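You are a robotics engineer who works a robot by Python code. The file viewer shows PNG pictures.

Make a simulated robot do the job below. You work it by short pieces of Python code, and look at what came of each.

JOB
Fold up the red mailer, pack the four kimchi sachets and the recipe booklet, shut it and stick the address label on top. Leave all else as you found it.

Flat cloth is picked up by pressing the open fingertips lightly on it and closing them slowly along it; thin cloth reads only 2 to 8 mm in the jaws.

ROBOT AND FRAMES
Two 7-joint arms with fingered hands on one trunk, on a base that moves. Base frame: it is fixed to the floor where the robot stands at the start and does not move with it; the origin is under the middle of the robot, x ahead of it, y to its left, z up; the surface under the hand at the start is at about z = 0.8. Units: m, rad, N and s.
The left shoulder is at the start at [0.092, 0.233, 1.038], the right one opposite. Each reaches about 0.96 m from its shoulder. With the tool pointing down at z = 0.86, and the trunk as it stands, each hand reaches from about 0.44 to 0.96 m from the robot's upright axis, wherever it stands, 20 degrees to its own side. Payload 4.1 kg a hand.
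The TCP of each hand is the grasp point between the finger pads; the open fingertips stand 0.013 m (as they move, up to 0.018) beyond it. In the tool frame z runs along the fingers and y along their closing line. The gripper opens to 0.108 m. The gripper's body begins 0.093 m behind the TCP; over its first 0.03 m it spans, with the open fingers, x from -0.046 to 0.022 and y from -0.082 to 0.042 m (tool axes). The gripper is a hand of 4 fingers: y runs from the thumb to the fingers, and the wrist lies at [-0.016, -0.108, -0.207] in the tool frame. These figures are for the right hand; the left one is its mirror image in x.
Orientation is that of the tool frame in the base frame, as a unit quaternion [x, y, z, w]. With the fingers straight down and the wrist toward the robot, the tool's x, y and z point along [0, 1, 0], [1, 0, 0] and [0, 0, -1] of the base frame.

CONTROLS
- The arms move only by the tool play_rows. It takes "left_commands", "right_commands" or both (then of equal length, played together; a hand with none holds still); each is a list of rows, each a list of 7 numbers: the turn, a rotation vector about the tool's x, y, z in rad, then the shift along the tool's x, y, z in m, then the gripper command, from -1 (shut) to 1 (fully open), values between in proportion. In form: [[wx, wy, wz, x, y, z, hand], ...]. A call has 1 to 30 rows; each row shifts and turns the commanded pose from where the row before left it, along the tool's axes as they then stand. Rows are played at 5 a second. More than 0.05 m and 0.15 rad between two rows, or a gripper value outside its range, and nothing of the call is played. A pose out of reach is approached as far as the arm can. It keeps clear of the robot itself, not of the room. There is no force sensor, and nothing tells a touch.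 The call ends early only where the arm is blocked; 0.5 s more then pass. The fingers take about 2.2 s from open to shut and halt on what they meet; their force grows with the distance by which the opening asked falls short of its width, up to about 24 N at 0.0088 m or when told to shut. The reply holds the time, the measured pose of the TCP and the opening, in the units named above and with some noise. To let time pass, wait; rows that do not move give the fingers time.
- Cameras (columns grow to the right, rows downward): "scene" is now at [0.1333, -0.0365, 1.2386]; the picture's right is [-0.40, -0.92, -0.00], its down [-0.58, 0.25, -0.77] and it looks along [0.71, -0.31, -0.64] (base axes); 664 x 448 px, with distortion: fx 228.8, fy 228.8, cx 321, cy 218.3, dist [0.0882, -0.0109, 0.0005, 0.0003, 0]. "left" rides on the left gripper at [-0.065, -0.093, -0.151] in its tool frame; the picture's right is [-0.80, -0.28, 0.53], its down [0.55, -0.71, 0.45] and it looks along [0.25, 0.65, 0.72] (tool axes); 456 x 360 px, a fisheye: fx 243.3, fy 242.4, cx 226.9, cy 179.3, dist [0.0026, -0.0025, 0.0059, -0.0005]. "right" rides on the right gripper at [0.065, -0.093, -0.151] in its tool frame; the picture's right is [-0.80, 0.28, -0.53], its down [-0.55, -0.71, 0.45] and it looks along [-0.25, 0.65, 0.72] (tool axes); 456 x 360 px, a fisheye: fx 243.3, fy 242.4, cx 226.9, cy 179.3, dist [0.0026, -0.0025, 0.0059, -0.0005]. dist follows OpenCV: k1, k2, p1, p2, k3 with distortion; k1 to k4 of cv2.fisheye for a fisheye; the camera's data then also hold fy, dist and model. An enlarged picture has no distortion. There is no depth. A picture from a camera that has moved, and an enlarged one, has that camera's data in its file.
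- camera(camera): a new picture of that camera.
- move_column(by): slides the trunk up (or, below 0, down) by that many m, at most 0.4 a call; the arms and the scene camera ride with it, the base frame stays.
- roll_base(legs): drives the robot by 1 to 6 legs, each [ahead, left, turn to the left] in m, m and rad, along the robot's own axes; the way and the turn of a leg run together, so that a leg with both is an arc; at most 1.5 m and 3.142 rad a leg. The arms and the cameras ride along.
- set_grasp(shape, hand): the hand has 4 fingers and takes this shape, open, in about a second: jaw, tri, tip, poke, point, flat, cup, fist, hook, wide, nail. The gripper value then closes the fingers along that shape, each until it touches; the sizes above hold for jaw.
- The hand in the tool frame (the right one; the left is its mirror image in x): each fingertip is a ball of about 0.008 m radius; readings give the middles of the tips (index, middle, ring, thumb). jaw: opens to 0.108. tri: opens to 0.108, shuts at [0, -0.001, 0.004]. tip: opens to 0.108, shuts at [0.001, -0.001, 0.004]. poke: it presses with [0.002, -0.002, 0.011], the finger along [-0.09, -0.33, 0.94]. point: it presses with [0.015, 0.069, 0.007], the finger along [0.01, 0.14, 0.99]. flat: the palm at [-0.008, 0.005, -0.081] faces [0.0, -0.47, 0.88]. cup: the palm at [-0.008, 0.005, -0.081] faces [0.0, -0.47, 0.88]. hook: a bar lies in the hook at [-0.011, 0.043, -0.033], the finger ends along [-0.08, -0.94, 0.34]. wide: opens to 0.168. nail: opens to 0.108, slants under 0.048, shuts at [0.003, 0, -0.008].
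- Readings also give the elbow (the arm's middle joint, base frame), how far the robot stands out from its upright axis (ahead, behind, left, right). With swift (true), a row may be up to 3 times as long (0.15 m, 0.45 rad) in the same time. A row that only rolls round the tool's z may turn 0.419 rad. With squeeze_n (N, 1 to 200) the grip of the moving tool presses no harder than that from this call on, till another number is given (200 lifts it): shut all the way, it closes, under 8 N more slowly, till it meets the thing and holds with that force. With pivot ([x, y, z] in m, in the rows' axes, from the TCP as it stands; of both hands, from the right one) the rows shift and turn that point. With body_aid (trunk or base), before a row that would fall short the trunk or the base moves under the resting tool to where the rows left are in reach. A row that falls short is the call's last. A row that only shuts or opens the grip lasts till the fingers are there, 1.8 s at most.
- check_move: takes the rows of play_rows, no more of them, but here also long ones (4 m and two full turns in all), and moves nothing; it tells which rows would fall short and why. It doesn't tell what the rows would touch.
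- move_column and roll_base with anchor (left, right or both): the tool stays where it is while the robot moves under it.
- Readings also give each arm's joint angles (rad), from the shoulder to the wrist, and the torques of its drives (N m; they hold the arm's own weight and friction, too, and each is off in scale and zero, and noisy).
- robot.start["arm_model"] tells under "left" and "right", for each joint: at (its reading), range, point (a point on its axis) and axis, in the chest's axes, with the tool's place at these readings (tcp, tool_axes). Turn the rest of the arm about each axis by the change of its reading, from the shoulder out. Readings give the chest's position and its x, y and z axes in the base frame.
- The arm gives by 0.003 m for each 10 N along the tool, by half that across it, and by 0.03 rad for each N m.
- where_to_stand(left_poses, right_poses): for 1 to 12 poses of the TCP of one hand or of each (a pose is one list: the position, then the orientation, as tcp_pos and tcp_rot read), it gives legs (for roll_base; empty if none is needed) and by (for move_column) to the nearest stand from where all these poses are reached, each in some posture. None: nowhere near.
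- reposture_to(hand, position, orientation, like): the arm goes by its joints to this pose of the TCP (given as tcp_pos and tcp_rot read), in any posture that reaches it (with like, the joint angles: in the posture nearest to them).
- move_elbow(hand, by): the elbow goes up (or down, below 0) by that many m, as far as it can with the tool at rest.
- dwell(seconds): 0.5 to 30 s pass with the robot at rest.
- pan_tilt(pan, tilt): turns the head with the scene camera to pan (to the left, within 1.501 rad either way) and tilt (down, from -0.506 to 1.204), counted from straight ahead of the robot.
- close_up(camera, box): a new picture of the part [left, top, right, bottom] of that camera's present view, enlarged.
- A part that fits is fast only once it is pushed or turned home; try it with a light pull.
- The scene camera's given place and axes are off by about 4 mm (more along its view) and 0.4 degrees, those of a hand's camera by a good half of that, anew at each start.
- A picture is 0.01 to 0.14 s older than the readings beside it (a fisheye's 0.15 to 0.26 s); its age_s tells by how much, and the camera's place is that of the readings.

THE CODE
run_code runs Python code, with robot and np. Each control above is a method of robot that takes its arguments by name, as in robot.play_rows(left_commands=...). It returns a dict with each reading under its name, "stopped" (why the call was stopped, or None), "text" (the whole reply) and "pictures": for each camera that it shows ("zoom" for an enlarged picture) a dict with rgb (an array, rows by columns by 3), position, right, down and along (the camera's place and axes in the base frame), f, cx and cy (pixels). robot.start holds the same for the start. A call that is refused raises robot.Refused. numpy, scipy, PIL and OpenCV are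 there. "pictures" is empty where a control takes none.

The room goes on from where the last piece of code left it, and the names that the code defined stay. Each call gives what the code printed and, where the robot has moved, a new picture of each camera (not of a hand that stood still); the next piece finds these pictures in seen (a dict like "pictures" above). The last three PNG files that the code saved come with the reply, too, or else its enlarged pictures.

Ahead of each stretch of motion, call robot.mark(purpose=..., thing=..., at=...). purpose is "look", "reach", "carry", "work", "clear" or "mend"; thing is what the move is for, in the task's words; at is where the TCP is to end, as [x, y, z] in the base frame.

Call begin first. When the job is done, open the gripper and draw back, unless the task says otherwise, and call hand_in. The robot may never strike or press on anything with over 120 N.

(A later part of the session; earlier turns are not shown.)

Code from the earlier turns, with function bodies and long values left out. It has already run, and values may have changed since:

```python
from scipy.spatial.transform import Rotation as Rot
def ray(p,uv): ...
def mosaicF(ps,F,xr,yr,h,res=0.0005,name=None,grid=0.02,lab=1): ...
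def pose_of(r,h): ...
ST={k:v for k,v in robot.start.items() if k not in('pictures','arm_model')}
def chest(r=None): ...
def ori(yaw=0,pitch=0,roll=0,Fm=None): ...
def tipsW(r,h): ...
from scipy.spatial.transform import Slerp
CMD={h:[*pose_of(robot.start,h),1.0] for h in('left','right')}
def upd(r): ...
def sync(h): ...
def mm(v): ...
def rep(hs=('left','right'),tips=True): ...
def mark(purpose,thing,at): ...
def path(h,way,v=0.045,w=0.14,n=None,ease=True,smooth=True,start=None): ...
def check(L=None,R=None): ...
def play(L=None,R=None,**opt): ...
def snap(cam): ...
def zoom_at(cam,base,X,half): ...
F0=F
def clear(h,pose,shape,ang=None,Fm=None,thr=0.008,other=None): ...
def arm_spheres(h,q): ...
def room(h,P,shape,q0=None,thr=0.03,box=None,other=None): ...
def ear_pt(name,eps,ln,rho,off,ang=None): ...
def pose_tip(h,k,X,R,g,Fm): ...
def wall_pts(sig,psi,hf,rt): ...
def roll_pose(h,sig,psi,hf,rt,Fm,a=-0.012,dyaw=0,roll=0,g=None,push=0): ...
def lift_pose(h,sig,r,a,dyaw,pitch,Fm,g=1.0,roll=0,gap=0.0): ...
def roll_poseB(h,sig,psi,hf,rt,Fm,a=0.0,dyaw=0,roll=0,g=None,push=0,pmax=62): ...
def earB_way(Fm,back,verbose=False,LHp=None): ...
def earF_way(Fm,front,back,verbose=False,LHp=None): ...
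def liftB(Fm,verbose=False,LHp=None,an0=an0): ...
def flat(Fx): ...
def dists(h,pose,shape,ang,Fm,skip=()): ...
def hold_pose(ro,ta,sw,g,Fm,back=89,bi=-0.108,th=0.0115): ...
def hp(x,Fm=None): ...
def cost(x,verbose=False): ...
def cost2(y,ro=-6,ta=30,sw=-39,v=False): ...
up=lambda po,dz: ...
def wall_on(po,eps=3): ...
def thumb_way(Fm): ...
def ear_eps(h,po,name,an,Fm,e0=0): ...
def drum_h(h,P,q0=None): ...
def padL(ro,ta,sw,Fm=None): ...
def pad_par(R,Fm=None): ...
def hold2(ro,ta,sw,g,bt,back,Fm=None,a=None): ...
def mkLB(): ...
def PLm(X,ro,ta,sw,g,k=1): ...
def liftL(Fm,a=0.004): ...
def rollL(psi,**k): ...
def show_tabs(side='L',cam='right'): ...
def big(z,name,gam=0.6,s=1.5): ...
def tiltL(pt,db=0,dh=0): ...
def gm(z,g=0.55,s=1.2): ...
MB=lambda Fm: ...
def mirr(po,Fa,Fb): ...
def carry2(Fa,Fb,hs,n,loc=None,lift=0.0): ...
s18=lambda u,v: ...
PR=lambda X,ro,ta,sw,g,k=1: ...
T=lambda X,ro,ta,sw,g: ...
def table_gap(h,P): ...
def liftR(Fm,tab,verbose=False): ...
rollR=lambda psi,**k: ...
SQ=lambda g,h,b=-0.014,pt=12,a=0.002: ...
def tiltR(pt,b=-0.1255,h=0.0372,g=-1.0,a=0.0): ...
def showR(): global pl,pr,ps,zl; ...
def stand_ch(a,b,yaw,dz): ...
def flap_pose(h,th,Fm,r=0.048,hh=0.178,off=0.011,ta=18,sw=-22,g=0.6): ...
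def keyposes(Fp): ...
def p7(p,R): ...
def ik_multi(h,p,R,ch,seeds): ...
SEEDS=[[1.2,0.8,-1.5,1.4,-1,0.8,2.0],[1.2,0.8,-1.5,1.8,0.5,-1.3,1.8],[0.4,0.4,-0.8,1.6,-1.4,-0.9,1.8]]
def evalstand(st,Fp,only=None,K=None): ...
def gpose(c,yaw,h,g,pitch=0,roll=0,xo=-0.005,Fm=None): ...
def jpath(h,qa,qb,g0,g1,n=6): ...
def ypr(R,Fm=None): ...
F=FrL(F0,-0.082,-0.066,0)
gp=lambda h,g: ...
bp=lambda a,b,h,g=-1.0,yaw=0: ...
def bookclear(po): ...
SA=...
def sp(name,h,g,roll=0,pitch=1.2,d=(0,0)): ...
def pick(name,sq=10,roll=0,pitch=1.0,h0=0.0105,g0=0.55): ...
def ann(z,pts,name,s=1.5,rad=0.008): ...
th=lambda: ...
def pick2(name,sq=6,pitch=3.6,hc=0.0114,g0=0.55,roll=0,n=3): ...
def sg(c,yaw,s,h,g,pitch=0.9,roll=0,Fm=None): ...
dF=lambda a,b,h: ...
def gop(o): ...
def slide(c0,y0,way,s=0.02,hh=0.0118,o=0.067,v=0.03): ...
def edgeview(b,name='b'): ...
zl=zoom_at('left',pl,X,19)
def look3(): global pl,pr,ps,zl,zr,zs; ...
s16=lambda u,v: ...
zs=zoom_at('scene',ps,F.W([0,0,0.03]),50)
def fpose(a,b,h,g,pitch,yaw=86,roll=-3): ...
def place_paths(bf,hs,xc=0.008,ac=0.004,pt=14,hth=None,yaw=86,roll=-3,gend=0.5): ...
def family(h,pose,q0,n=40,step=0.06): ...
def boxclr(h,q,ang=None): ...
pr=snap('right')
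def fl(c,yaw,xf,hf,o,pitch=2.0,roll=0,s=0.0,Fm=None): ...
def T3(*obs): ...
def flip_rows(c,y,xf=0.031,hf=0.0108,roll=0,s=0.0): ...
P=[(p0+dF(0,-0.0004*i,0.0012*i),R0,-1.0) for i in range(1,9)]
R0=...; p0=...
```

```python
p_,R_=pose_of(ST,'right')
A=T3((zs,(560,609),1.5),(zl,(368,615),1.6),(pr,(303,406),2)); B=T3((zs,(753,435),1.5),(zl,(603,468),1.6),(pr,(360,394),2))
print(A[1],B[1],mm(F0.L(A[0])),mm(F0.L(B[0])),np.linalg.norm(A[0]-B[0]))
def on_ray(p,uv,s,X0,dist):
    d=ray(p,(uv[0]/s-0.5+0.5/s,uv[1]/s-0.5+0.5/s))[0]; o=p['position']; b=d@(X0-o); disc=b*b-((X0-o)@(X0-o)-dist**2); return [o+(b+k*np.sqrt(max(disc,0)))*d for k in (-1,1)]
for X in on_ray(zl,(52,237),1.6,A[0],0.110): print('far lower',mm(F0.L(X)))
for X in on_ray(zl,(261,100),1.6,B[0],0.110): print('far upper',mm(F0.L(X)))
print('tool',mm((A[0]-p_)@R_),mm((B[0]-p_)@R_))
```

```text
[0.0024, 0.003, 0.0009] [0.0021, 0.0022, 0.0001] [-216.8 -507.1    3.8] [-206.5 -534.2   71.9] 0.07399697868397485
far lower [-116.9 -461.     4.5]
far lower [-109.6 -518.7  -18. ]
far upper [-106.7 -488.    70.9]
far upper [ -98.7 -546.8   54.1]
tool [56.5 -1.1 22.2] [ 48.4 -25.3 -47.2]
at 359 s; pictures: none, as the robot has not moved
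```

```python
far_l=on_ray(zl,(52,237),1.6,A[0],0.110)[0]; far_u=on_ray(zl,(261,100),1.6,B[0],0.110)[0]
SC=(np.array([A[0],far_l,B[0],far_u])-p_)@R_; print(mm(SC))
def lay(SC,ac,be,he,yaw,roll,pt=10,shift=0.034,g1=0.85):
    "set the lower edge's middle at (ac,be), its lowest end he high; then open and draw the thumb aside"
    R=ori(yaw,pt,roll,F); E=(SC[:2]@R.T)@F.R; m=E.mean(0); X=np.array([ac-m[0],be-m[1],he-E[:,2].min()]); p=F.W(X)
    R1=ori(yaw,2,roll,F)
    pre=[(F.W([X[0]-0.02,min(X[1]-0.06,-0.09),0.135]),ori(yaw+3,pt-2,roll+2,F),-1.0),(F.W([X[0]-0.003,X[1]-0.012,0.105]),R,-1.0),(p+dF(0,0,0.02),R,-1.0),(p,R,-1.0)]
    sl=Slerp([0,1],Rot.from_matrix([R,R1])); rel=[(p,R,-0.5)]
    for u in np.linspace(0,1,8)[1:]: rel.append((p+dF(0,-shift*u,-0.002*u),sl(u).as_matrix(),-0.5+(g1+0.5)*min(1,u*1.15)))
    return pre,rel
pre,rel=lay(SC,0.004,-0.002,0.010,75,-7)
p0,R0,_=CMD['right']
P=path('right',[(p0+dF(0,0.004,0.03),R0,-1.0),(F.W([-0.085,-0.33,0.118]),ori(88,5,-2),-1.0)]+pre,v=0.04)
q=room('right',P+rel,'jaw',box={},thr=0.04); print(boxclr('right',q))
for x in P: print(mm(F.L(x[0])),mm(F.L(x[0]+SC@x[1].T)).round().tolist(),clear('right',x,'jaw',thr=0.012))
for x in rel: print(mm(F.L(x[0])),clear('right',x,'jaw',thr=0.012))
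ps=snap('scene'); z=zoom_at('scene',ps,F.W([0,0,0.04]),55); mosaicF([z],F,(-0.09,0.09),(-0.13,0.13),0.015,0.0003,'a',0.02)
```

```text
[[ 56.5  -1.1  22.2]
 [-46.3  37.8  23.1]
 [ 48.4 -25.3 -47.2]
 [-54.4  13.6 -44.7]]
right rows 23 ik err 0.0001 q [ 0.71  0.43 -0.55  1.74 -2.24  1.33  2.82] {'table': (0.03, 'elbow', 15)}
(0.022, 'drum', 'dustR')
[ -80.6 -434.2   47.5] [[-137.0, -438.0, 25.0], [-37.0, -392.0, 26.0], [-127.0, -466.0, 93.0], [-27.0, -419.0, 93.0]] []
[ -81.2 -419.1   75.8] [[-138.0, -422.0, 53.0], [-37.0, -378.0, 56.0], [-129.0, -450.0, 121.0], [-28.0, -406.0, 122.0]] []
[ -83.2 -385.    99.3] [[-139.0, -385.0, 76.0], [-37.0, -345.0, 80.0], [-132.0, -414.0, 144.0], [-30.0, -374.0, 146.0]] []
[ -84.8 -344.9  114.9] [[-141.0, -343.0, 91.0], [-37.0, -306.0, 96.0], [-135.0, -373.0, 158.0], [-32.0, -336.0, 162.0]] []
[ -84.  -309.4  120.9] [[-140.0, -306.0, 96.0], [-35.0, -272.0, 103.0], [-136.0, -336.0, 164.0], [-31.0, -303.0, 169.0]] []
[ -78.2 -273.2  125.1] [[-133.0, -268.0, 100.0], [-28.0, -237.0, 108.0], [-131.0, -299.0, 167.0], [-26.0, -268.0, 174.0]] []
[ -68.5 -235.8  128.6] [[-123.0, -229.0, 103.0], [-17.0, -201.0, 112.0], [-122.0, -261.0, 170.0], [-16.0, -232.0, 178.0]] []
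[ -56.4 -198.   131.4] [[-111.0, -190.0, 106.0], [-4.0, -164.0, 116.0], [-111.0, -222.0, 172.0], [-4.0, -196.0, 181.0]] []
[ -43.1 -160.5  133.4] [[-97.0, -150.0, 107.0], [10.0, -128.0, 118.0], [-99.0, -183.0, 174.0], [8.0, -160.0, 183.0]] []
[ -30.1 -124.   134.6] [[-83.0, -112.0, 108.0], [24.0, -93.0, 120.0], [-87.0, -145.0, 174.0], [21.0, -126.0, 185.0]] []
[-18.8 -89.2 135. ] [[-72.0, -76.0, 108.0], [36.0, -59.0, 122.0], [-76.0, -109.0, 174.0], [32.0, -93.0, 186.0]] []
[ -7.2 -52.6 121.2] [[-59.0, -37.0, 93.0], [49.0, -24.0, 110.0], [-66.0, -72.0, 158.0], [42.0, -58.0, 173.0]] []
[ -0.9 -31.3  94.9] [[-52.0, -15.0, 66.0], [56.0, -4.0, 84.0], [-61.0, -50.0, 131.0], [47.0, -38.0, 148.0]] []
[  0.9 -24.   55.9] [[-50.0, -8.0, 27.0], [58.0, 4.0, 46.0], [-59.0, -42.0, 92.0], [49.0, -31.0, 109.0]] []
[  0.9 -24.   38.8] [[-50.0, -8.0, 10.0], [58.0, 4.0, 28.0], [-59.0, -42.0, 75.0], [49.0, -31.0, 92.0]] []
[  0.9 -24.   38.8] []
[  0.9 -28.8  38.5] []
[  0.9 -33.7  38.2] []
[  0.9 -38.5  37.9] []
[  0.9 -43.4  37.7] []
[  0.9 -48.2  37.4] []
[  0.9 -53.1  37.1] ['thumbtip-earFR 6', 'thumbtip-earBR 10', 'thumbtip-sideR 9', 'thumbtip-innerR 2']
[  0.9 -58.   36.8] ['thumbtip-earFR 0', 'thumbtip-earBR 6', 'thumbtip-sideR 3', 'thumb-rimR 8', 'thumbtip-innerR -3']
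at 359 s; pictures: a.png
```

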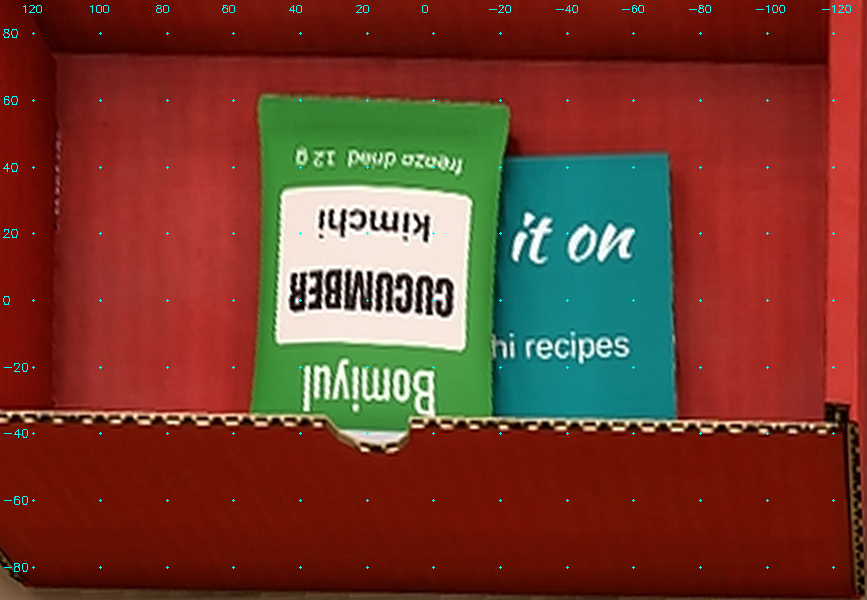

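```python
pre,rel=lay(SC,0.005,0.004,0.016,75,-6,shift=0.027)
P=path('right',[(p0+dF(0,0.004,0.03),R0,-1.0),(F.W([-0.085,-0.33,0.118]),ori(88,5,-2),-1.0)]+pre,v=0.04)
q=room('right',P+rel,'jaw',box={},thr=0.04); print(boxclr('right',q),clear('right',rel[-1],'jaw',thr=0.012))
mark('carry','red kimchi sachet',pre[-1][0]); play(R=P); rep(('right',))
pl=snap('left'); big(zoom_at('left',pl,F.W([0,0.0,0.03]),60),'b',0.8,1.5)
ps=snap('scene'); big(zoom_at('scene',ps,F.W([0,0,0.04]),65),'a',0.7,1.5)
```

```text
right rows 23 ik err 0.0001 q [ 0.73  0.41 -0.55  1.71 -2.23  1.34  2.83] {'table': (0.033, 'elbow', 14)}
(0.018, 'drum', 'dustR') ['thumbtip-innerR 10']
right tcp [  5.3 -17.4  46.4] meas-cmd [3.  0.7 2.5] rot err [-0.005  0.01   0.001] open 0.0111 tri
   tips tool [[10.6, 9.0, 5.5], [-9.3, 16.5, 3.2], [-26.9, -4.2, -71.2], [1.0, -10.7, 2.1]] 
   tips F [[-2.0, -5.2, 41.6], [18.6, -3.5, 47.1], [20.5, -38.8, 117.9], [2.0, -27.0, 42.4]]
   q [ 0.68  0.37 -0.52  1.7  -2.22  1.22  2.77] tau [19.67, 2.8, 7.54, 6.74, 1.07, -0.84, -0.11] elbow [-0.17 -0.43  0.1 ]
t 363.0
at 363 s; pictures: scene, right, b.png, a.png
```

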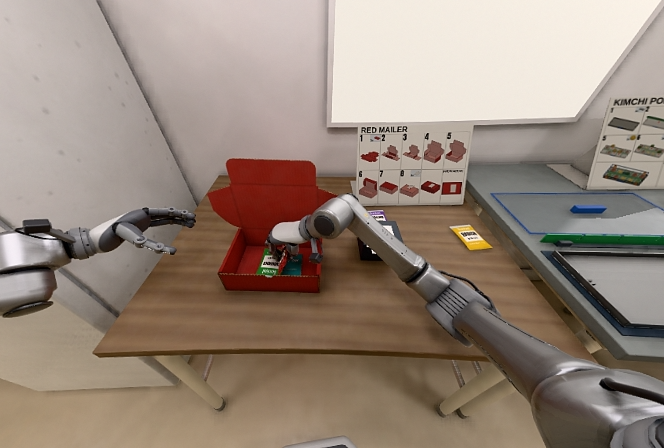

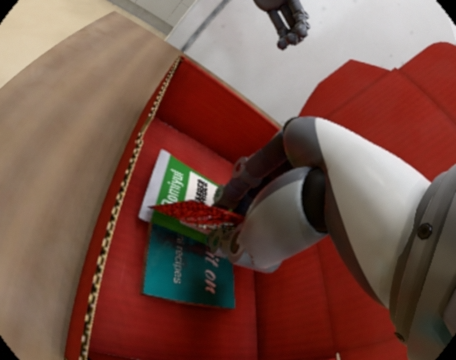

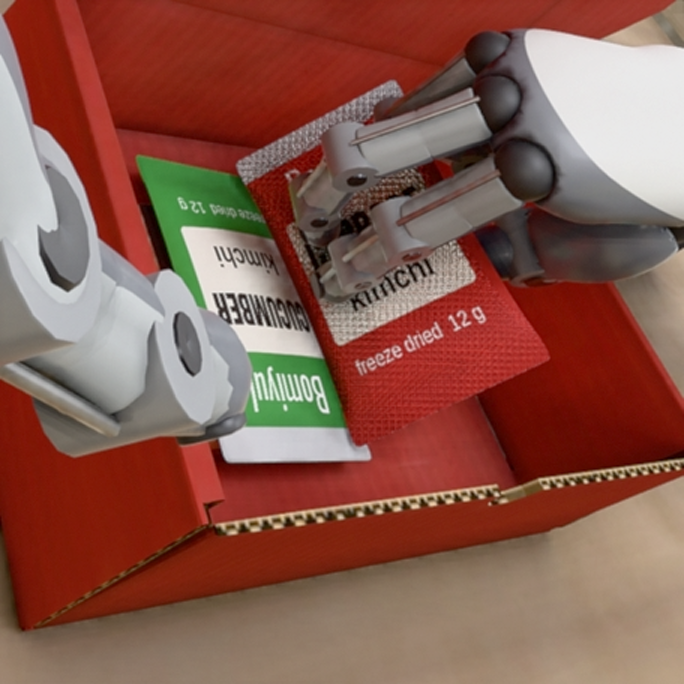

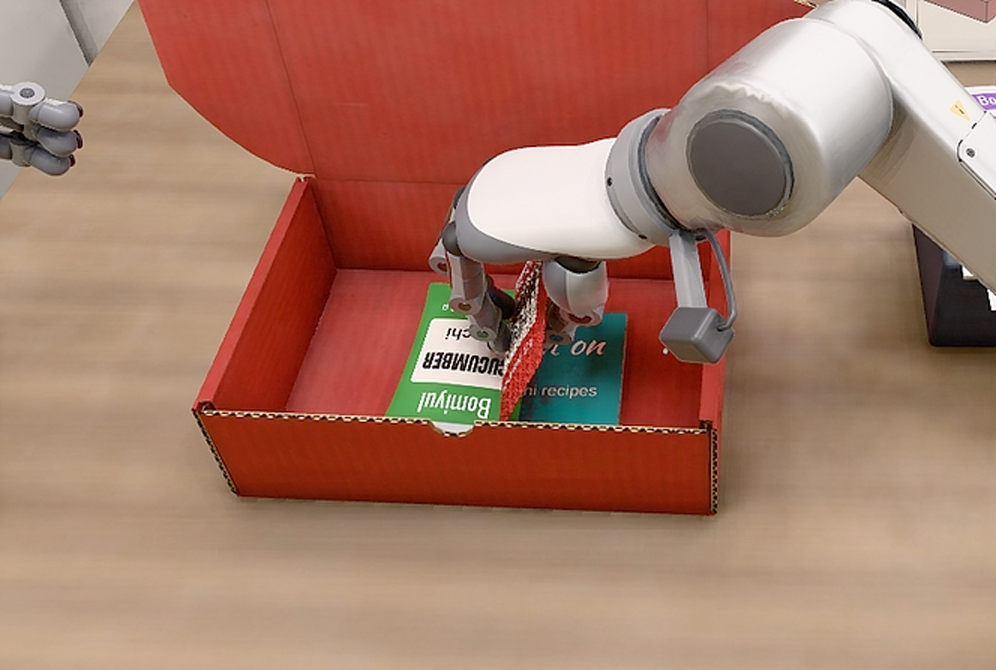

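```python
rel2=[rel[0]]+[(p+dF(-0.002*min(1,i/3),0,-0.003*min(1,i/3)),R,g) for i,(p,R,g) in enumerate(rel[1:],1)]
mark('clear','red kimchi sachet',rel2[-1][0]); play(R=rel2,squeeze_n=200); rep(('right',))
pl=snap('left'); big(zoom_at('left',pl,F.W([0,0.0,0.03]),60),'b',0.8,1.5)
ps=snap('scene'); big(zoom_at('scene',ps,F.W([0,0,0.04]),65),'a',0.7,1.5)
z=zoom_at('scene',ps,F0.W([0.06,-0.69,0.005]),40); mosaicF([z],F0,(-0.04,0.16),(-0.80,-0.58),0.005,0.00025,'c',0.01)
```

```text
right tcp [  3.5 -45.7  39. ] meas-cmd [ 3.3 -0.7  0.1] rot err [-0.003  0.     0.002] open 0.0773 tri
   tips tool [[10.1, 45.9, 4.9], [-9.8, 46.8, 4.9], [-27.6, -7.1, -59.9], [-5.2, -45.6, 2.7]] 
   tips F [[6.1, 1.3, 34.8], [25.5, -3.0, 36.9], [21.6, -60.3, 101.1], [-2.9, -91.1, 35.1]]
   q [ 0.72  0.4  -0.55  1.72 -2.24  1.34  2.83] tau [21.44, 2.3, 8.13, 7.06, 1.28, -0.88, -0.11] elbow [-0.16 -0.44  0.11]
t 366.3
at 367 s; pictures: scene, right, b.png, a.png, c.png
```

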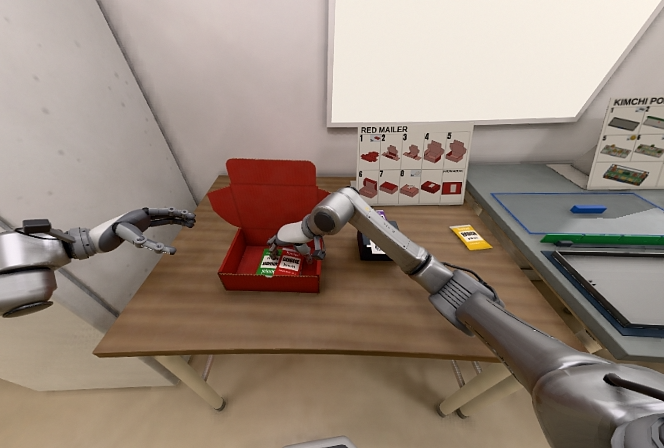

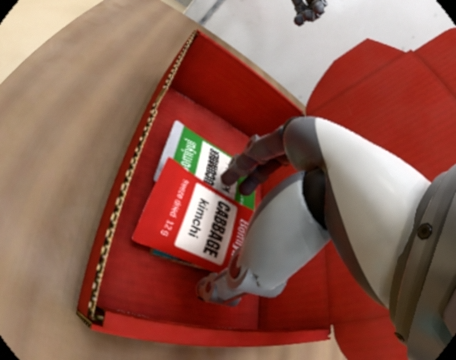

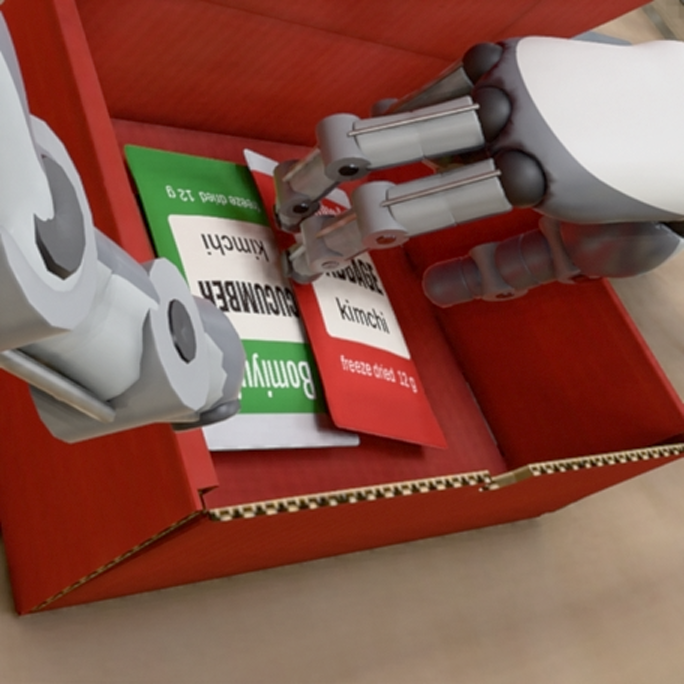

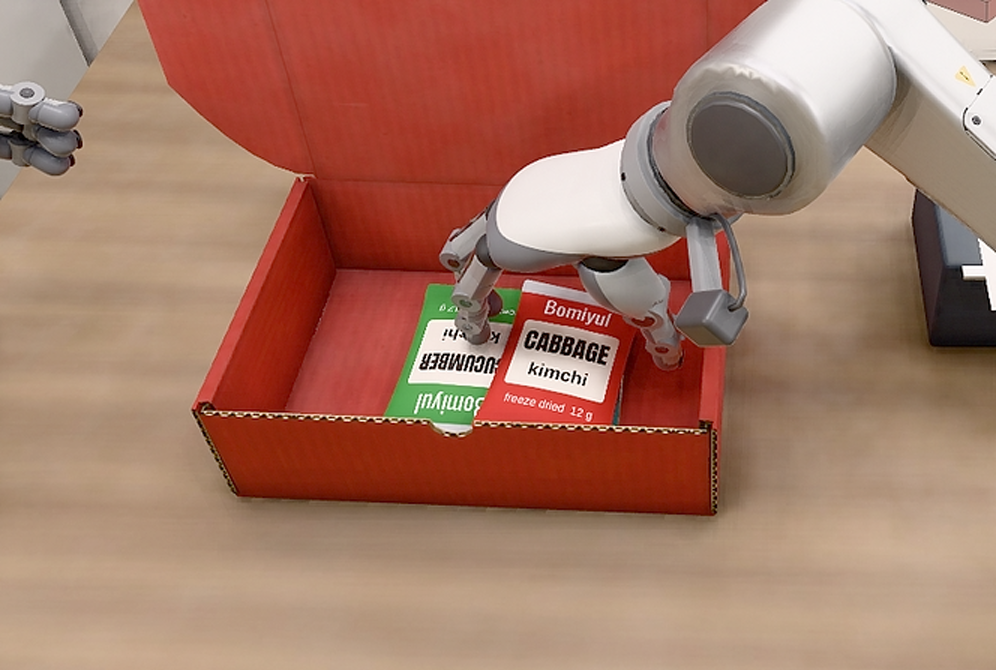

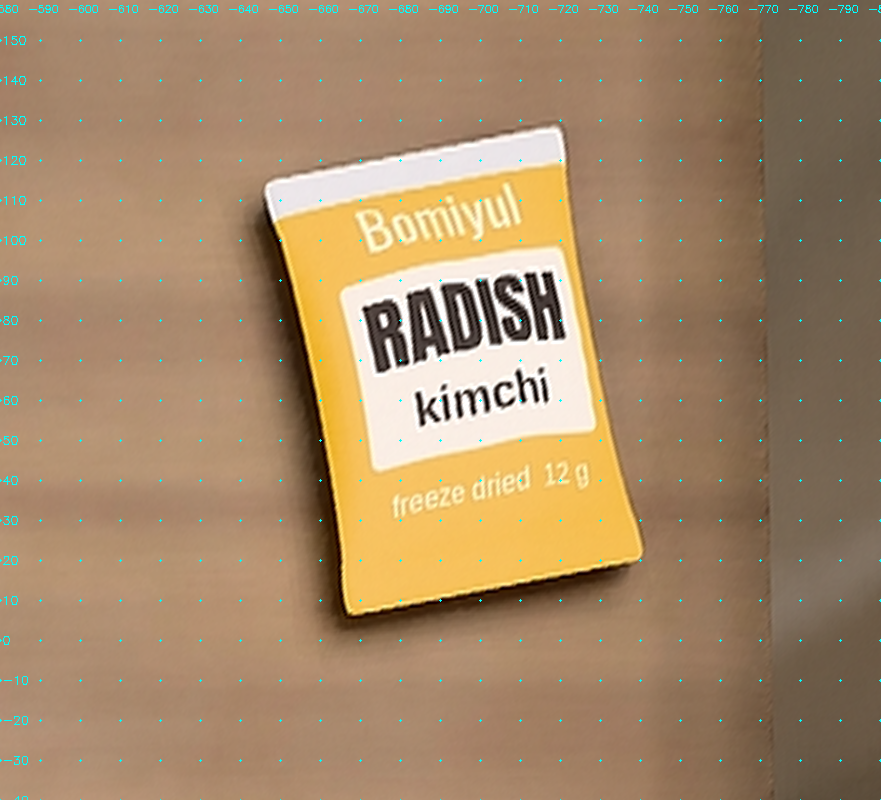

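```python
SA['yellow']=(np.array([0.0675,-0.6934])+[-0.002,0.001],10.8)
print(SA)
print({k:ST[k] for k in ST if 'chest' in k or 'stand' in k or 'base' in k or 'column' in k})
q0=np.array(ST['right_joint angles'])
for nm in ('yellow','purple'):
    c,y=SA[nm]
    for roll in (0,-4,-8):
      for dy in (0,):
        pz=fl(c,y+dy,0.031,0.011,0.076,roll=roll); 
        P=path('right',[(CMD['right'][0]+[0,0,0.1],None,None),fl(c,y+dy,0.031,0.13,0.076,roll=roll),pz])
        print(nm,roll,dy,end=' '); room('right',P,'jaw',thr=0.04)
        if roll in (0,-8): check(R=P)
```

```text
{'red': (array([-0.1625, -0.5005]), 4.2), 'green': (array([-0.1705, -0.642 ]), -28.6), 'yellow': (array([ 0.0655, -0.6924]), 10.8), 'purple': (array([ 0.1435, -0.3985]), 6.1)}
{'stands out': [0.664, 0.289, 0.676, 0.417], 'chest position': [0.0207, -0.1934, 1.1585], 'chest axes': [[1.0, 0.0046, -0.0038], [-0.0046, 1.0, -0.0016], [0.0038, 0.0016, 1.0]]}
yellow 0 0 right rows 27 ik err 0.0381 q [ 0.97  0.9   0.77  0.06 -2.83  1.84  0.77] {'bench': (0.023, 'thumbtip', 25), 'table': (0.017, 'index', 26), 'tray': (0.013, 'drum', 26)}
check: right hand would fall short: row 22, 26, 27 (row 22: joint 4 at its end (1 is at the shoulder); short by 0.012 m and 0.017 rad; no clear posture reaches the last pose from here; it does with the base 0.1 m ahead and 0.0 to the left; it does with the tool turned by [-0.524, -0.017, 0.0] rad about the base axes; with body_aid the robot looks for a place from which the rows are in reach)
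right fingertips at the last pose, as now bent (base frame): [[0.639, -0.722, 0.811], [0.658, -0.72, 0.811], [0.679, -0.786, 0.872], [0.661, -0.833, 0.807]]
yellow -4 0 right rows 27 ik err 0.0695 q [ 0.96  0.91  0.81  0.06 -2.83  1.82  0.72] {'bench': (0.023, 'thumb', 26), 'table': (0.017, 'index', 26), 'tray': (0.01, 'drum', 26)}
yellow -8 0 right rows 27 ik err 0.0094 q [ 0.91  0.86  0.89  0.2  -2.83  1.86  0.7 ] {'bench': (0.023, 'thumb', 26), 'table': (0.016, 'index', 26), 'tray': (0.006, 'cam', 26)}
check: right hand would fall short: row 27 (row 27: joint 3 at its end (1 is at the shoulder); short by 0.019 m and 0.0 rad; another posture of the arm reaches the last pose; with body_aid the robot looks for a place from which the rows are in reach)
right fingertips at the last pose, as now bent (base frame): [[0.639, -0.722, 0.809], [0.658, -0.72, 0.812], [0.67, -0.786, 0.876], [0.661, -0.833, 0.809]]
purple 0 0 right rows 19 ik err 0.0001 q [ 1.14  0.56 -0.34  0.13 -1.75  1.56  1.23] {'card': (-0.004, 'wrist', 18), 'table': (0.017, 'index', 18)}
check: every row is in reach
right fingertips at the last pose, as now bent (base frame): [[0.763, -0.441, 0.812], [0.782, -0.441, 0.812], [0.797, -0.508, 0.873], [0.775, -0.554, 0.808]]
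purple -4 0 right rows 19 ik err 0.0001 q [ 1.02  0.6  -0.31  0.4  -1.73  1.53  1.33] {'card': (0.008, 'drum', 14), 'table': (0.017, 'index', 18)}
purple -8 0 right rows 19 ik err 0.0001 q [ 0.94  0.62 -0.29  0.55 -1.72  1.49  1.36] {'card': (0.019, 'drum', 14), 'table': (0.016, 'index', 18)}
check: every row is in reach
right fingertips at the last pose, as now bent (base frame): [[0.763, -0.441, 0.81], [0.781, -0.441, 0.813], [0.788, -0.508, 0.876], [0.775, -0.554, 0.809]]
at 367 s; pictures: scene
```

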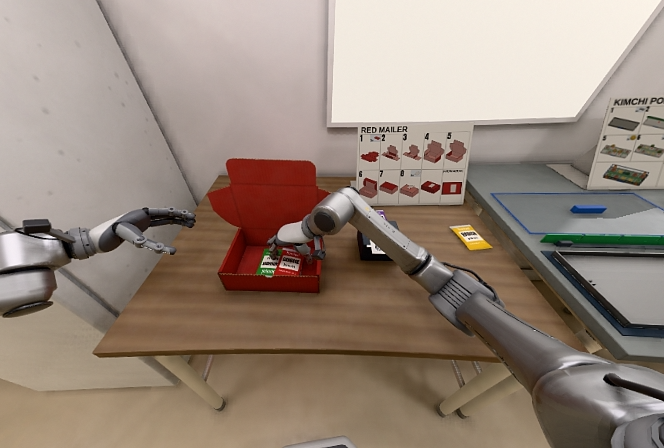

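```python
cp,cR=chest()
def chs(dx,dy,dz): return (cp+np.array([dx,dy,dz]),cR)
K=keyposes(F)
K={k:v for k,v in K.items() if any(s in k for s in('hold','tuck','close','flap','rim','label'))}
for nm,roll in(('yellow',0),('purple',-5)):
    c,y=SA[nm]; po=fl(c,y,0.031,0.011,0.076,roll=roll); K['R '+nm]=('right',po[0],po[1])
K['R box']=('right',F.W([0.005,0.03,0.045]),ori(80,10,-6))
for d in ((0,0,0.1),(0.09,0,0),(0.09,0,0.1),(0.06,-0.06,0.0),(0.06,-0.06,0.1)):
    print(d); ch=chs(*d)
    for k,(h,p,R) in K.items():
        q,e,P_,m=ik_multi(h,p,R,ch,SEEDS)
        print('  %-10s err %.3f margin %.2f q %s elbow %s'%(k,e,m,q.round(1),F0.L(P_[3]).round(2)))
```

```text
(0, 0, 0.1)
  R hold     err 0.000 margin 0.51 q [ 1.8  0.3 -1.8  1.8  0.8 -1.5  2.2] elbow [-0.15 -0.34  0.56]
  L hold     err 0.000 margin 0.57 q [ 1.9  0.7 -1.9  1.9  1.1 -0.9  1.7] elbow [-0.26  0.17  0.61]
  L tuck     err 0.000 margin 0.83 q [ 0.6  0.5 -1.2  1.7 -1.4 -1.2  2. ] elbow [-0.39  0.2   0.19]
  L close0   err 0.000 margin 0.67 q [ 1.5  0.8 -1.5  1.8  1.3 -1.3  1.3] elbow [-0.26  0.22  0.51]
  L close1   err 0.000 margin 0.23 q [ 0.7  0.8 -1.5  2.3 -0.4 -1.5  1.7] elbow [-0.39  0.28  0.25]
  L flap0    err 0.000 margin 0.88 q [ 0.8  1.2 -1.4  1.6  0.4  0.5  2.1] elbow [-0.46  0.38  0.38]
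  L flap150  err 0.000 margin 0.59 q [ 0.6  1.2 -1.1  1.9  0.4  0.2  2. ] elbow [-0.48  0.37  0.33]
  R flap0    err 0.000 margin 0.44 q [ 0.3  0.8 -0.7  2.1  0.2 -0.4  1.9] elbow [-0.38 -0.68  0.2 ]
  R flap150  err 0.000 margin 0.39 q [ 0.3  0.6 -0.8  2.1  0.  -0.6  2. ] elbow [-0.39 -0.61  0.15]
  R rim      err 0.000 margin 0.78 q [ 0.9  1.  -1.4  1.7 -0.9  0.4  1.9] elbow [-0.23 -0.66  0.35]
  R label    err 0.000 margin 0.65 q [ 0.2  0.9 -1.2  1.9 -1.2 -1.3  2. ] elbow [-0.4 -0.7  0.2]
  R label2   err 0.000 margin 0.50 q [ 0.3  0.1 -1.2  1.5 -1.3 -1.4  1.6] elbow [-0.41 -0.43  0.1 ]
  R yellow   err 0.063 margin 0.03 q [ 0.9  0.8 -2.5  0.1  0.5  1.7  0.6] elbow [-0.23 -0.64  0.31]
  R purple   err 0.003 margin 0.03 q [ 1.1  0.5 -2.5  0.2  0.5  1.3  1. ] elbow [-0.17 -0.51  0.32]
  R box      err 0.000 margin 0.82 q [ 1.2  0.6 -1.7  1.7  0.4 -0.4  0.8] elbow [-0.15 -0.49  0.36]
(0.09, 0, 0)
  R hold     err 0.000 margin 0.45 q [ 2.1  0.4 -1.8  2.1  1.1 -1.5  2.3] elbow [-0.11 -0.33  0.59]
  L hold     err 0.000 margin 0.28 q [ 2.1  0.9 -1.8  2.2  1.3 -1.   1.8] elbow [-0.22  0.2   0.59]
  L tuck     err 0.000 margin 0.43 q [ 0.6  0.5 -1.2  2.1 -1.3 -1.3  1.6] elbow [-0.3   0.22  0.09]
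  L close0   err 0.000 margin 0.37 q [ 1.8  0.9 -1.4  2.1  1.5 -1.3  1.4] elbow [-0.21  0.26  0.5 ]
  L close1   err 0.024 margin 0.03 q [-0.3 -0.4 -0.8  2.5 -0.7 -1.3 -0. ] elbow [-0.56 -0.13  0.02]
  L flap0    err 0.000 margin 0.43 q [ 0.7  1.5 -1.2  2.1  0.5  0.3  2.1] elbow [-0.45  0.42  0.35]
  L flap150  err 0.000 margin 0.19 q [ 0.4  1.4 -0.9  2.3  0.4 -0.   2.1] elbow [-0.47  0.42  0.28]
  R flap0    err 0.000 margin 0.04 q [ 0.2  1.  -0.7  2.5  0.1 -0.6  2.2] elbow [-0.31 -0.72  0.14]
  R flap150  err 0.000 margin 0.03 q [ 0.6  0.9 -1.2  2.5 -0.3 -0.9  2.6] elbow [-0.21 -0.67  0.17]
  R rim      err 0.000 margin 0.36 q [ 1.3  1.2 -1.7  2.2 -0.9  0.1  2.1] elbow [-0.14 -0.67  0.37]
  R label    err 0.000 margin 0.22 q [ 0.1  1.  -1.1  2.3 -1.2 -1.4  1.7] elbow [-0.36 -0.72  0.12]
  R label2   err 0.000 margin 0.40 q [ 0.1 -0.  -1.2  1.9 -1.5 -1.4  1.2] elbow [-0.41 -0.4  -0.02]
  R yellow   err 0.000 margin 0.47 q [ 0.9  1.3 -1.4  0.7 -0.6  1.5  0.9] elbow [-0.2  -0.73  0.31]
  R purple   err 0.000 margin 0.97 q [ 1.   1.1 -1.3  1.1 -0.8  1.   1.5] elbow [-0.14 -0.66  0.3 ]
  R box      err 0.000 margin 0.32 q [ 0.5  0.1 -0.4  1.9 -2.4  1.4  2.7] elbow [-0.23 -0.42  0.04]
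(0.09, 0, 0.1)
  R hold     err 0.000 margin 0.38 q [ 1.9  0.3 -1.8  2.   0.9 -1.6  2.4] elbow [-0.08 -0.31  0.59]
  L hold     err 0.000 margin 0.28 q [ 1.8  0.8 -1.8  2.2  1.  -1.2  1.9] elbow [-0.18  0.22  0.59]
  L tuck     err 0.000 margin 0.64 q [ 0.5  0.5 -1.2  1.9 -1.5 -1.2  1.8] elbow [-0.35  0.22  0.16]
  L close0   err 0.000 margin 0.35 q [ 1.5  0.9 -1.5  2.2  1.3 -1.3  1.5] elbow [-0.19  0.26  0.52]
  L close1   err 0.000 margin 0.10 q [ 0.4  0.7 -1.5  2.4 -0.6 -1.6  1.4] elbow [-0.39  0.27  0.17]
  L flap0    err 0.000 margin 0.59 q [ 0.5  1.3 -1.1  1.9  0.4  0.4  2. ] elbow [-0.45  0.41  0.37]
  L flap150  err 0.000 margin 0.36 q [ 0.3  1.2 -0.9  2.2  0.3  0.1  2. ] elbow [-0.48  0.4   0.31]
  R flap0    err 0.000 margin 0.24 q [ 0.1  0.8 -0.7  2.3  0.  -0.4  2. ] elbow [-0.36 -0.69  0.19]
  R flap150  err 0.000 margin 0.20 q [ 0.1  0.6 -0.9  2.3 -0.2 -0.6  2. ] elbow [-0.36 -0.62  0.14]
  R rim      err 0.000 margin 0.52 q [ 1.   1.1 -1.6  2.  -1.   0.1  2. ] elbow [-0.15 -0.67  0.38]
  R label    err 0.000 margin 0.52 q [ 0.   0.9 -1.2  2.  -1.3 -1.3  2. ] elbow [-0.38 -0.7   0.19]
  R label2   err 0.000 margin 0.48 q [ 0.1  0.1 -1.2  1.7 -1.5 -1.4  1.5] elbow [-0.41 -0.43  0.08]
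  R yellow   err 0.000 margin 0.33 q [ 0.8  1.1 -1.5  0.4 -0.5  1.6  0.7] elbow [-0.18 -0.68  0.34]
  R purple   err 0.000 margin 0.89 q [ 0.9  0.9 -1.3  0.9 -0.8  1.   1.3] elbow [-0.14 -0.64  0.33]
  R box      err 0.000 margin 0.42 q [ 0.4  0.1 -0.5  1.7 -2.4  1.2  2.5] elbow [-0.28 -0.44  0.11]
(0.06, -0.06, 0.0)
  R hold     err 0.000 margin 0.57 q [ 2.2  0.3 -1.8  1.8  1.1 -1.4  2.2] elbow [-0.15 -0.34  0.58]
  L hold     err 0.000 margin 0.31 q [ 1.7  1.  -1.4  2.2  1.2 -1.3  1.5] elbow [-0.24  0.22  0.48]
  L tuck     err 0.000 margin 0.42 q [ 0.6  0.7 -1.2  2.1 -1.2 -1.2  1.7] elbow [-0.34  0.22  0.13]
  L close0   err 0.000 margin 0.42 q [ 1.7  1.  -1.4  2.1  1.5 -1.3  1.3] elbow [-0.25  0.23  0.49]
  L close1   err 0.041 margin 0.03 q [-0.1 -0.4 -0.5  2.5 -0.5 -1.4 -0.1] elbow [-0.53 -0.18  0.01]
  L flap0    err 0.000 margin 0.64 q [ 0.8  1.5 -1.3  1.9  0.4  0.5  2.2] elbow [-0.46  0.36  0.37]
  L flap150  err 0.000 margin 0.33 q [ 0.5  1.5 -1.   2.2  0.5  0.2  2. ] elbow [-0.49  0.36  0.34]
  R flap0    err 0.000 margin 0.12 q [ 0.4  0.8 -0.8  2.4  0.1 -0.8  2.1] elbow [-0.28 -0.71  0.1 ]
  R flap150  err 0.000 margin 0.12 q [ 0.4  0.5 -0.9  2.4 -0.1 -1.   2.1] elbow [-0.27 -0.62  0.05]
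  R rim      err 0.000 margin 0.45 q [ 1.4  1.  -1.8  2.1 -0.8  0.   2.1] elbow [-0.11 -0.67  0.39]
  R label    err 0.000 margin 0.29 q [ 0.1  0.7 -1.1  2.2 -1.2 -1.4  1.6] elbow [-0.37 -0.72  0.06]
  R label2   err 0.000 margin 0.28 q [ 0.2 -0.1 -1.2  1.7 -1.4 -1.5  1.3] elbow [-0.39 -0.41 -0.01]
  R yellow   err 0.000 margin 0.57 q [ 0.9  1.3 -1.4  0.8 -0.6  1.4  1. ] elbow [-0.21 -0.79  0.32]
  R purple   err 0.000 margin 0.99 q [ 1.1  0.9 -1.3  1.  -0.9  1.   1.5] elbow [-0.13 -0.68  0.29]
  R box      err 0.000 margin 0.50 q [ 1.7  0.5 -2.1  1.9  0.  -0.4  1.7] elbow [-0.07 -0.45  0.42]
(0.06, -0.06, 0.1)
  R hold     err 0.000 margin 0.47 q [ 1.9  0.2 -1.8  1.8  0.9 -1.5  2.3] elbow [-0.11 -0.33  0.58]
  L hold     err 0.000 margin 0.30 q [ 1.7  0.9 -1.8  2.2  1.  -1.1  1.7] elbow [-0.23  0.21  0.57]
  L tuck     err 0.000 margin 0.64 q [ 0.5  0.7 -1.2  1.9 -1.5 -1.2  2. ] elbow [-0.38  0.2   0.19]
  L close0   err 0.000 margin 0.40 q [ 1.5  1.  -1.5  2.1  1.3 -1.3  1.3] elbow [-0.24  0.24  0.52]
  L close1   err 0.000 margin 0.08 q [ 0.5  0.9 -1.5  2.4 -0.5 -1.5  1.6] elbow [-0.41  0.28  0.25]
  L flap0    err 0.000 margin 0.79 q [ 0.6  1.4 -1.3  1.7  0.4  0.6  2.1] elbow [-0.45  0.35  0.4 ]
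  L flap150  err 0.000 margin 0.50 q [ 0.4  1.3 -1.   2.   0.4  0.3  2. ] elbow [-0.49  0.35  0.36]
  R flap0    err 0.000 margin 0.31 q [ 0.2  0.7 -0.8  2.2  0.  -0.5  2. ] elbow [-0.35 -0.7   0.16]
  R flap150  err 0.000 margin 0.32 q [ 0.2  0.4 -0.9  2.2 -0.2 -0.7  2. ] elbow [-0.35 -0.62  0.11]
  R rim      err 0.000 margin 0.61 q [ 1.1  0.9 -1.7  1.9 -0.9  0.   2. ] elbow [-0.12 -0.67  0.39]
  R label    err 0.000 margin 0.58 q [ 0.1  0.7 -1.2  1.9 -1.3 -1.3  1.8] elbow [-0.38 -0.71  0.15]
  R label2   err 0.000 margin 0.34 q [ 0.2 -0.1 -1.3  1.5 -1.4 -1.5  1.6] elbow [-0.4  -0.43  0.09]
  R yellow   err 0.000 margin 0.53 q [ 0.8  1.1 -1.4  0.6 -0.6  1.4  0.9] elbow [-0.19 -0.75  0.35]
  R purple   err 0.000 margin 0.81 q [ 1.   0.8 -1.3  0.8 -0.8  1.   1.4] elbow [-0.13 -0.65  0.33]
  R box      err 0.000 margin 0.75 q [ 1.1  0.4 -1.7  1.8  0.3 -0.6  0.9] elbow [-0.1  -0.5   0.32]
at 367 s; pictures: none, as the robot has not moved
```

```python
ps=snap('scene')
z=zoom_at('scene',ps,F0.W([0.25,-0.52,0.1]),75); big(z,'a',0.9,1.5)
c,y=SA['purple']
p0,R0,g0=CMD['right']; go=gop(0.076)
way=[(p0+dF(-0.002,0.004,0.04),R0,go),(p0+dF(-0.015,-0.01,0.092),R0,go),(F.W([-0.015,-0.20,0.135]),ori(84,3,-5),go),(F.W([0.06,-0.325,0.135]),ori(92,2,-4),go),fl(c+[-0.015,0],y,0.031,0.115,0.076,roll=-4),fl(c,y,0.031,0.05,0.076,roll=-4)]
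P=path('right',way,v=0.045)
q=room('right',P+[fl(c,y,0.031,0.011,0.076,roll=-4)],'jaw',box={},thr=0.04)
for x in P: print(mm(F.L(x[0])),clear('right',x,'jaw',thr=0.02))
check(R=P+[fl(c,y,0.031,0.011,0.076,roll=-4)])
C,r,tag=arm_spheres('right',q); print([(t,mm(F0.L(cc))) for cc,t in zip(C,tag)][-4:])
```

```text
right rows 18 ik err 0.0001 q [ 1.02  0.6  -0.33  0.4  -1.71  1.52  1.33] {'card': (0.01, 'wrist', 17), 'table': (0.017, 'index', 17)}
[ -0.4 -41.7  59.9] ['thumbtip-innerR 19']
[ -5.8 -43.2 100.2] []
[-14.7 -55.5 130.9] []
[-14.9 -81.6 132.9] []
[ -15.  -123.   134.2] []
[ -15.  -168.5  134.9] []
[ -14.6 -207.6  135. ] []
[  -4. -247.  135.] []
[  17.2 -285.6  135. ] []
[  43.4 -315.   135. ] []
[  71.1 -328.4  134.9] []
[ 111.7 -336.5  133. ] []
[ 157.9 -342.6  129.1] []
[ 196.5 -346.3  123. ] []
[ 215.8 -347.1  112.6] []
[ 225.5 -347.1   74.2] []
[ 226.9 -347.1   52.6] []
check: every row is in reach
right fingertips at the last pose, as now bent (base frame): [[0.763, -0.441, 0.811], [0.782, -0.441, 0.812], [0.793, -0.508, 0.875], [0.775, -0.554, 0.809]]
[('elbow', array([ -71.2, -565.7,  203.4])), ('elbow', array([-171.9, -538.7,  239. ])), ('drum', array([ 151.4, -577.7,  176.6])), ('wrist', array([ 159.1, -527.5,  217.3]))]
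at 367 s; pictures: scene, a.png
```

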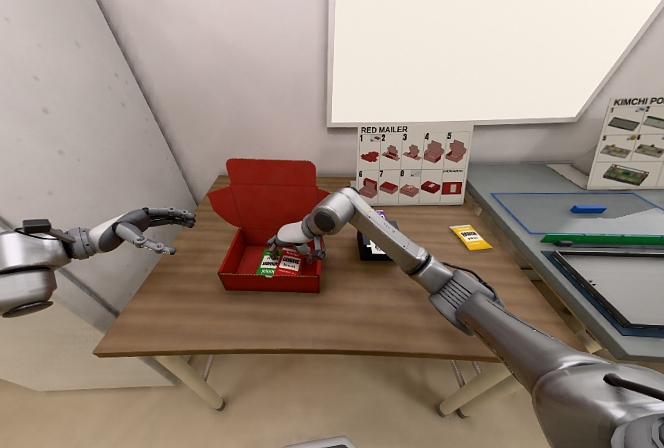

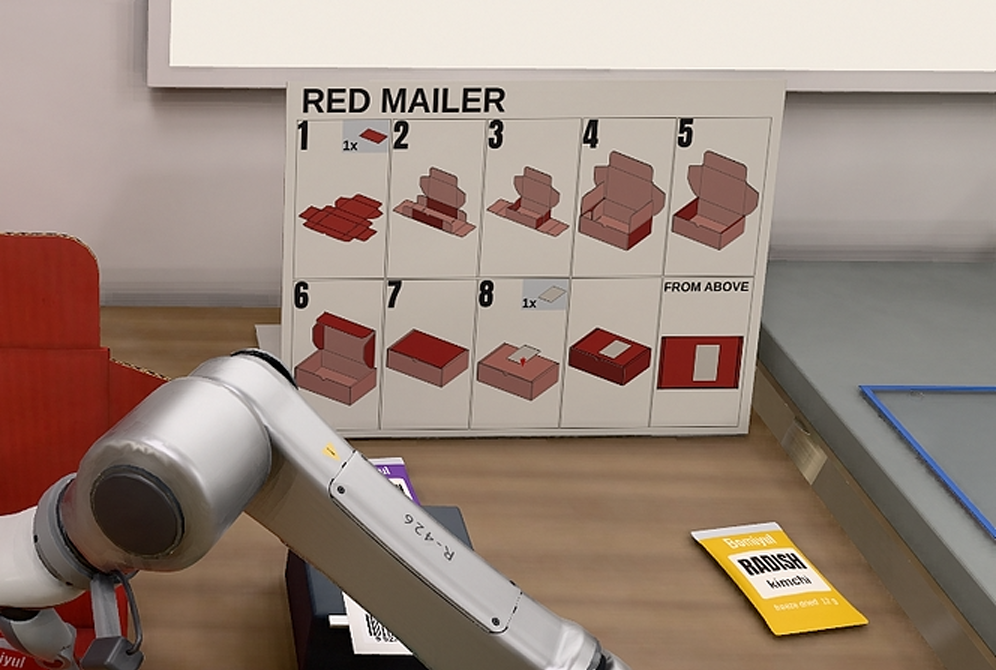

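```python
mark('reach','purple kimchi sachet',fl(c,y,0.031,0.011,0.076,roll=-4)[0]); play(R=P); rep(('right',))
pr=snap('right'); big(pr,'b',0.7,2)
mosaicF([pr],F0,(0.06,0.23),(-0.48,-0.32),0.005,0.0002,'c',0.01)
ps=snap('scene'); big(zoom_at('scene',ps,F0.W([0.15,-0.45,0.08]),55),'a',0.7,1.3)
```

```text
right tcp [ 229.9 -344.7   51.9] meas-cmd [ 3.   2.3 -0.7] rot err [-0.002  0.002 -0.   ] open 0.0758 tri
   tips tool [[9.1, 45.2, 3.8], [-10.0, 44.9, 3.9], [-27.2, -7.4, -59.6], [-5.2, -45.4, 2.7]] 
   tips F [[216.2, -300.6, 49.2], [235.1, -298.9, 50.4], [253.9, -351.8, 112.9], [240.1, -389.2, 47.9]]
   q [ 1.03  0.65 -0.36  0.5  -1.67  1.57  1.42] tau [26.68, 12.15, 5.83, 7.43, 1.76, -0.04, -0.03] elbow [-0.09 -0.49  0.25]
t 371.1
at 371 s; pictures: scene, right, b.png, c.png, a.png
```

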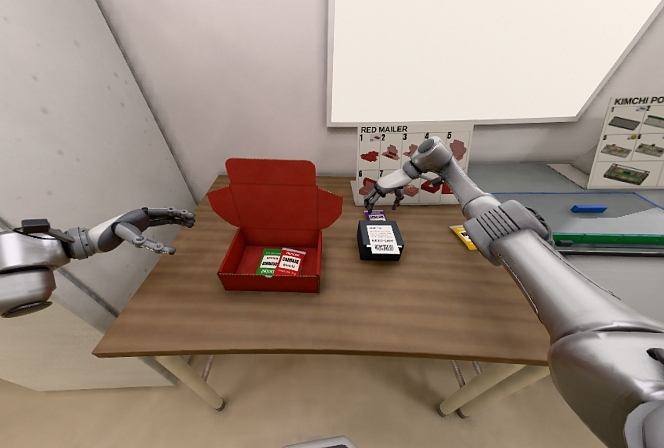

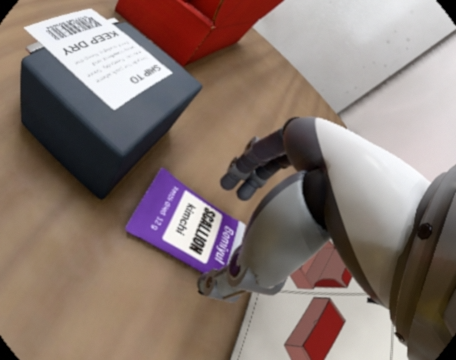

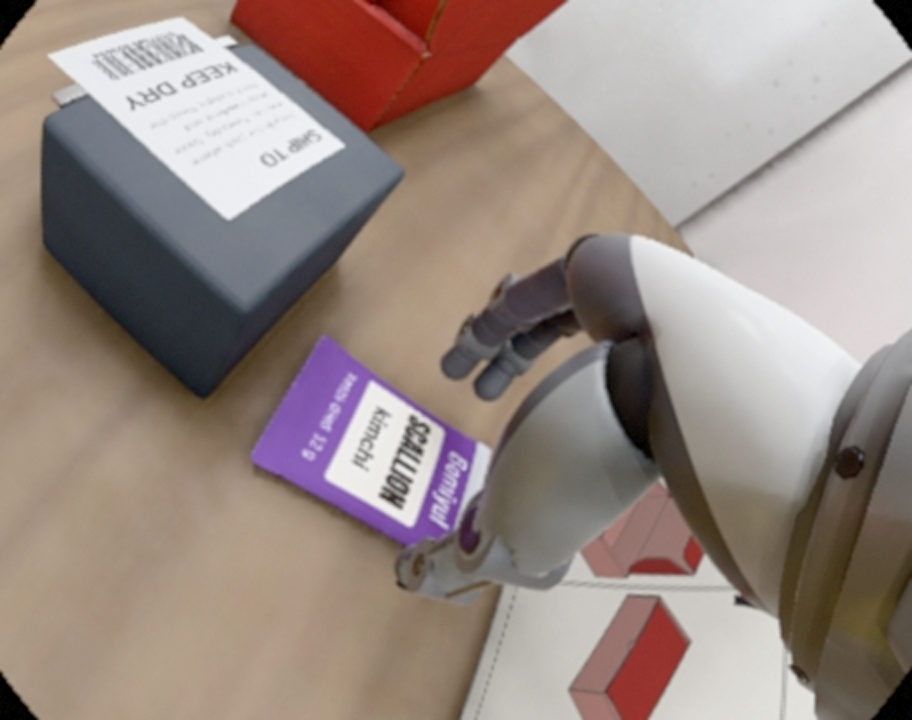

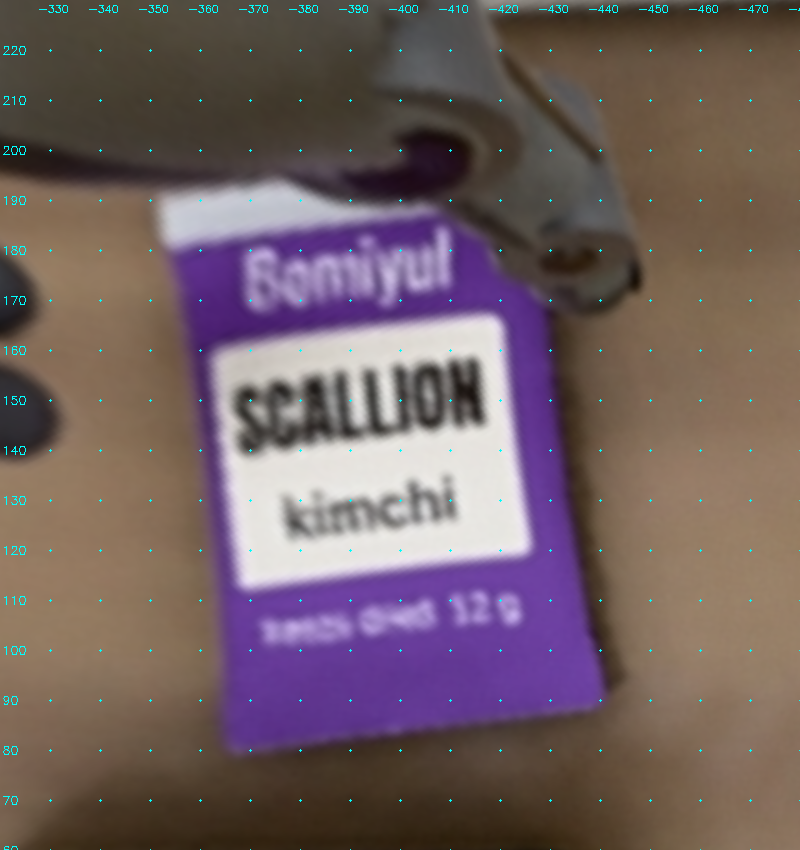

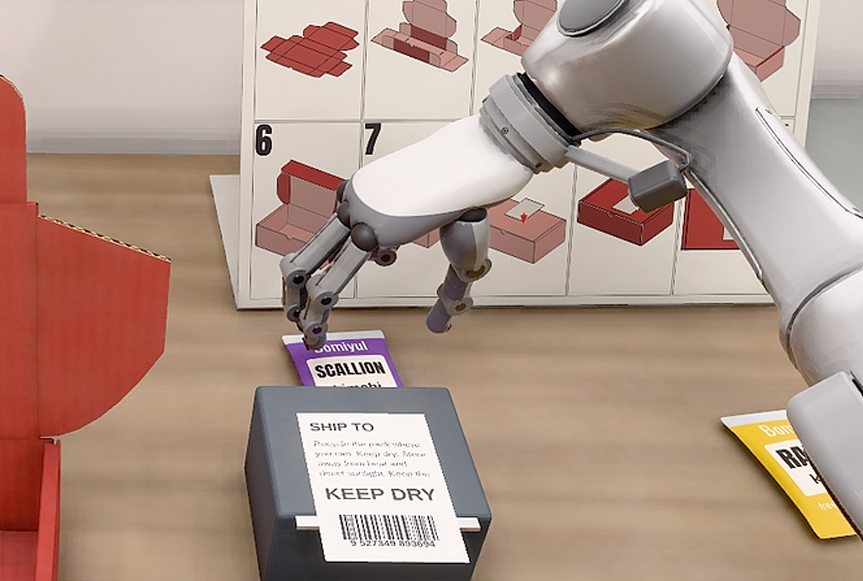

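```python
pr_label=pr; ps_label=ps
g_=CMD['right'][2]; sync('right'); CMD['right'][2]=g_
c,y=np.array([0.1405,-0.3970]),6.8; SA['purple']=(c,y)
P=path('right',[fl(c,y,0.0322,0.020,0.076,roll=-3)],v=0.02,ease=False)+[fl(c,y,0.0322,0.0145,0.076,roll=-3),fl(c,y,0.0322,0.0105,0.076,roll=-3)]
check(R=P)
mark('reach','purple kimchi sachet',P[-1][0]); play(R=P); rep(('right',))
print(mm(F0.L(tipsW(ST,'right'))))
pr=snap('right'); big(pr,'b',0.7,2)
mosaicF([pr],F0,(0.06,0.23),(-0.48,-0.32),0.005,0.0002,'c',0.01)
ps=snap('scene'); zs=zoom_at('scene',ps,F0.W([0.15,-0.41,0.03]),28); big(zs,'a',0.7,1.5)
```

```text
check: every row is in reach
right fingertips at the last pose, as now bent (base frame): [[0.757, -0.451, 0.811], [0.776, -0.452, 0.812], [0.788, -0.507, 0.874], [0.769, -0.542, 0.809]]
right tcp [ 223.6 -345.3   13.6] meas-cmd [-0.4 -1.   0.5] rot err [-0.004 -0.003  0.004] open 0.0759 tri
   tips tool [[9.1, 45.2, 3.8], [-10.0, 44.9, 3.9], [-27.2, -7.4, -59.6], [-5.2, -45.4, 2.7]] 
   tips F [[209.5, -301.4, 11.1], [228.5, -299.5, 12.0], [248.4, -352.2, 74.3], [234.2, -389.7, 9.4]]
   q [ 1.    0.62 -0.37  0.44 -1.67  1.53  1.36] tau [25.99, 12.35, 5.36, 7.18, 1.62, -0.1, -0.08] elbow [-0.09 -0.48  0.24]
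t 372.1
[[ 127.5 -367.4   11.1]
 [ 146.5 -365.5   12. ]
 [ 166.4 -418.2   74.3]
 [ 152.2 -455.7    9.4]]
at 372 s; pictures: scene, right, b.png, c.png, a.png
```

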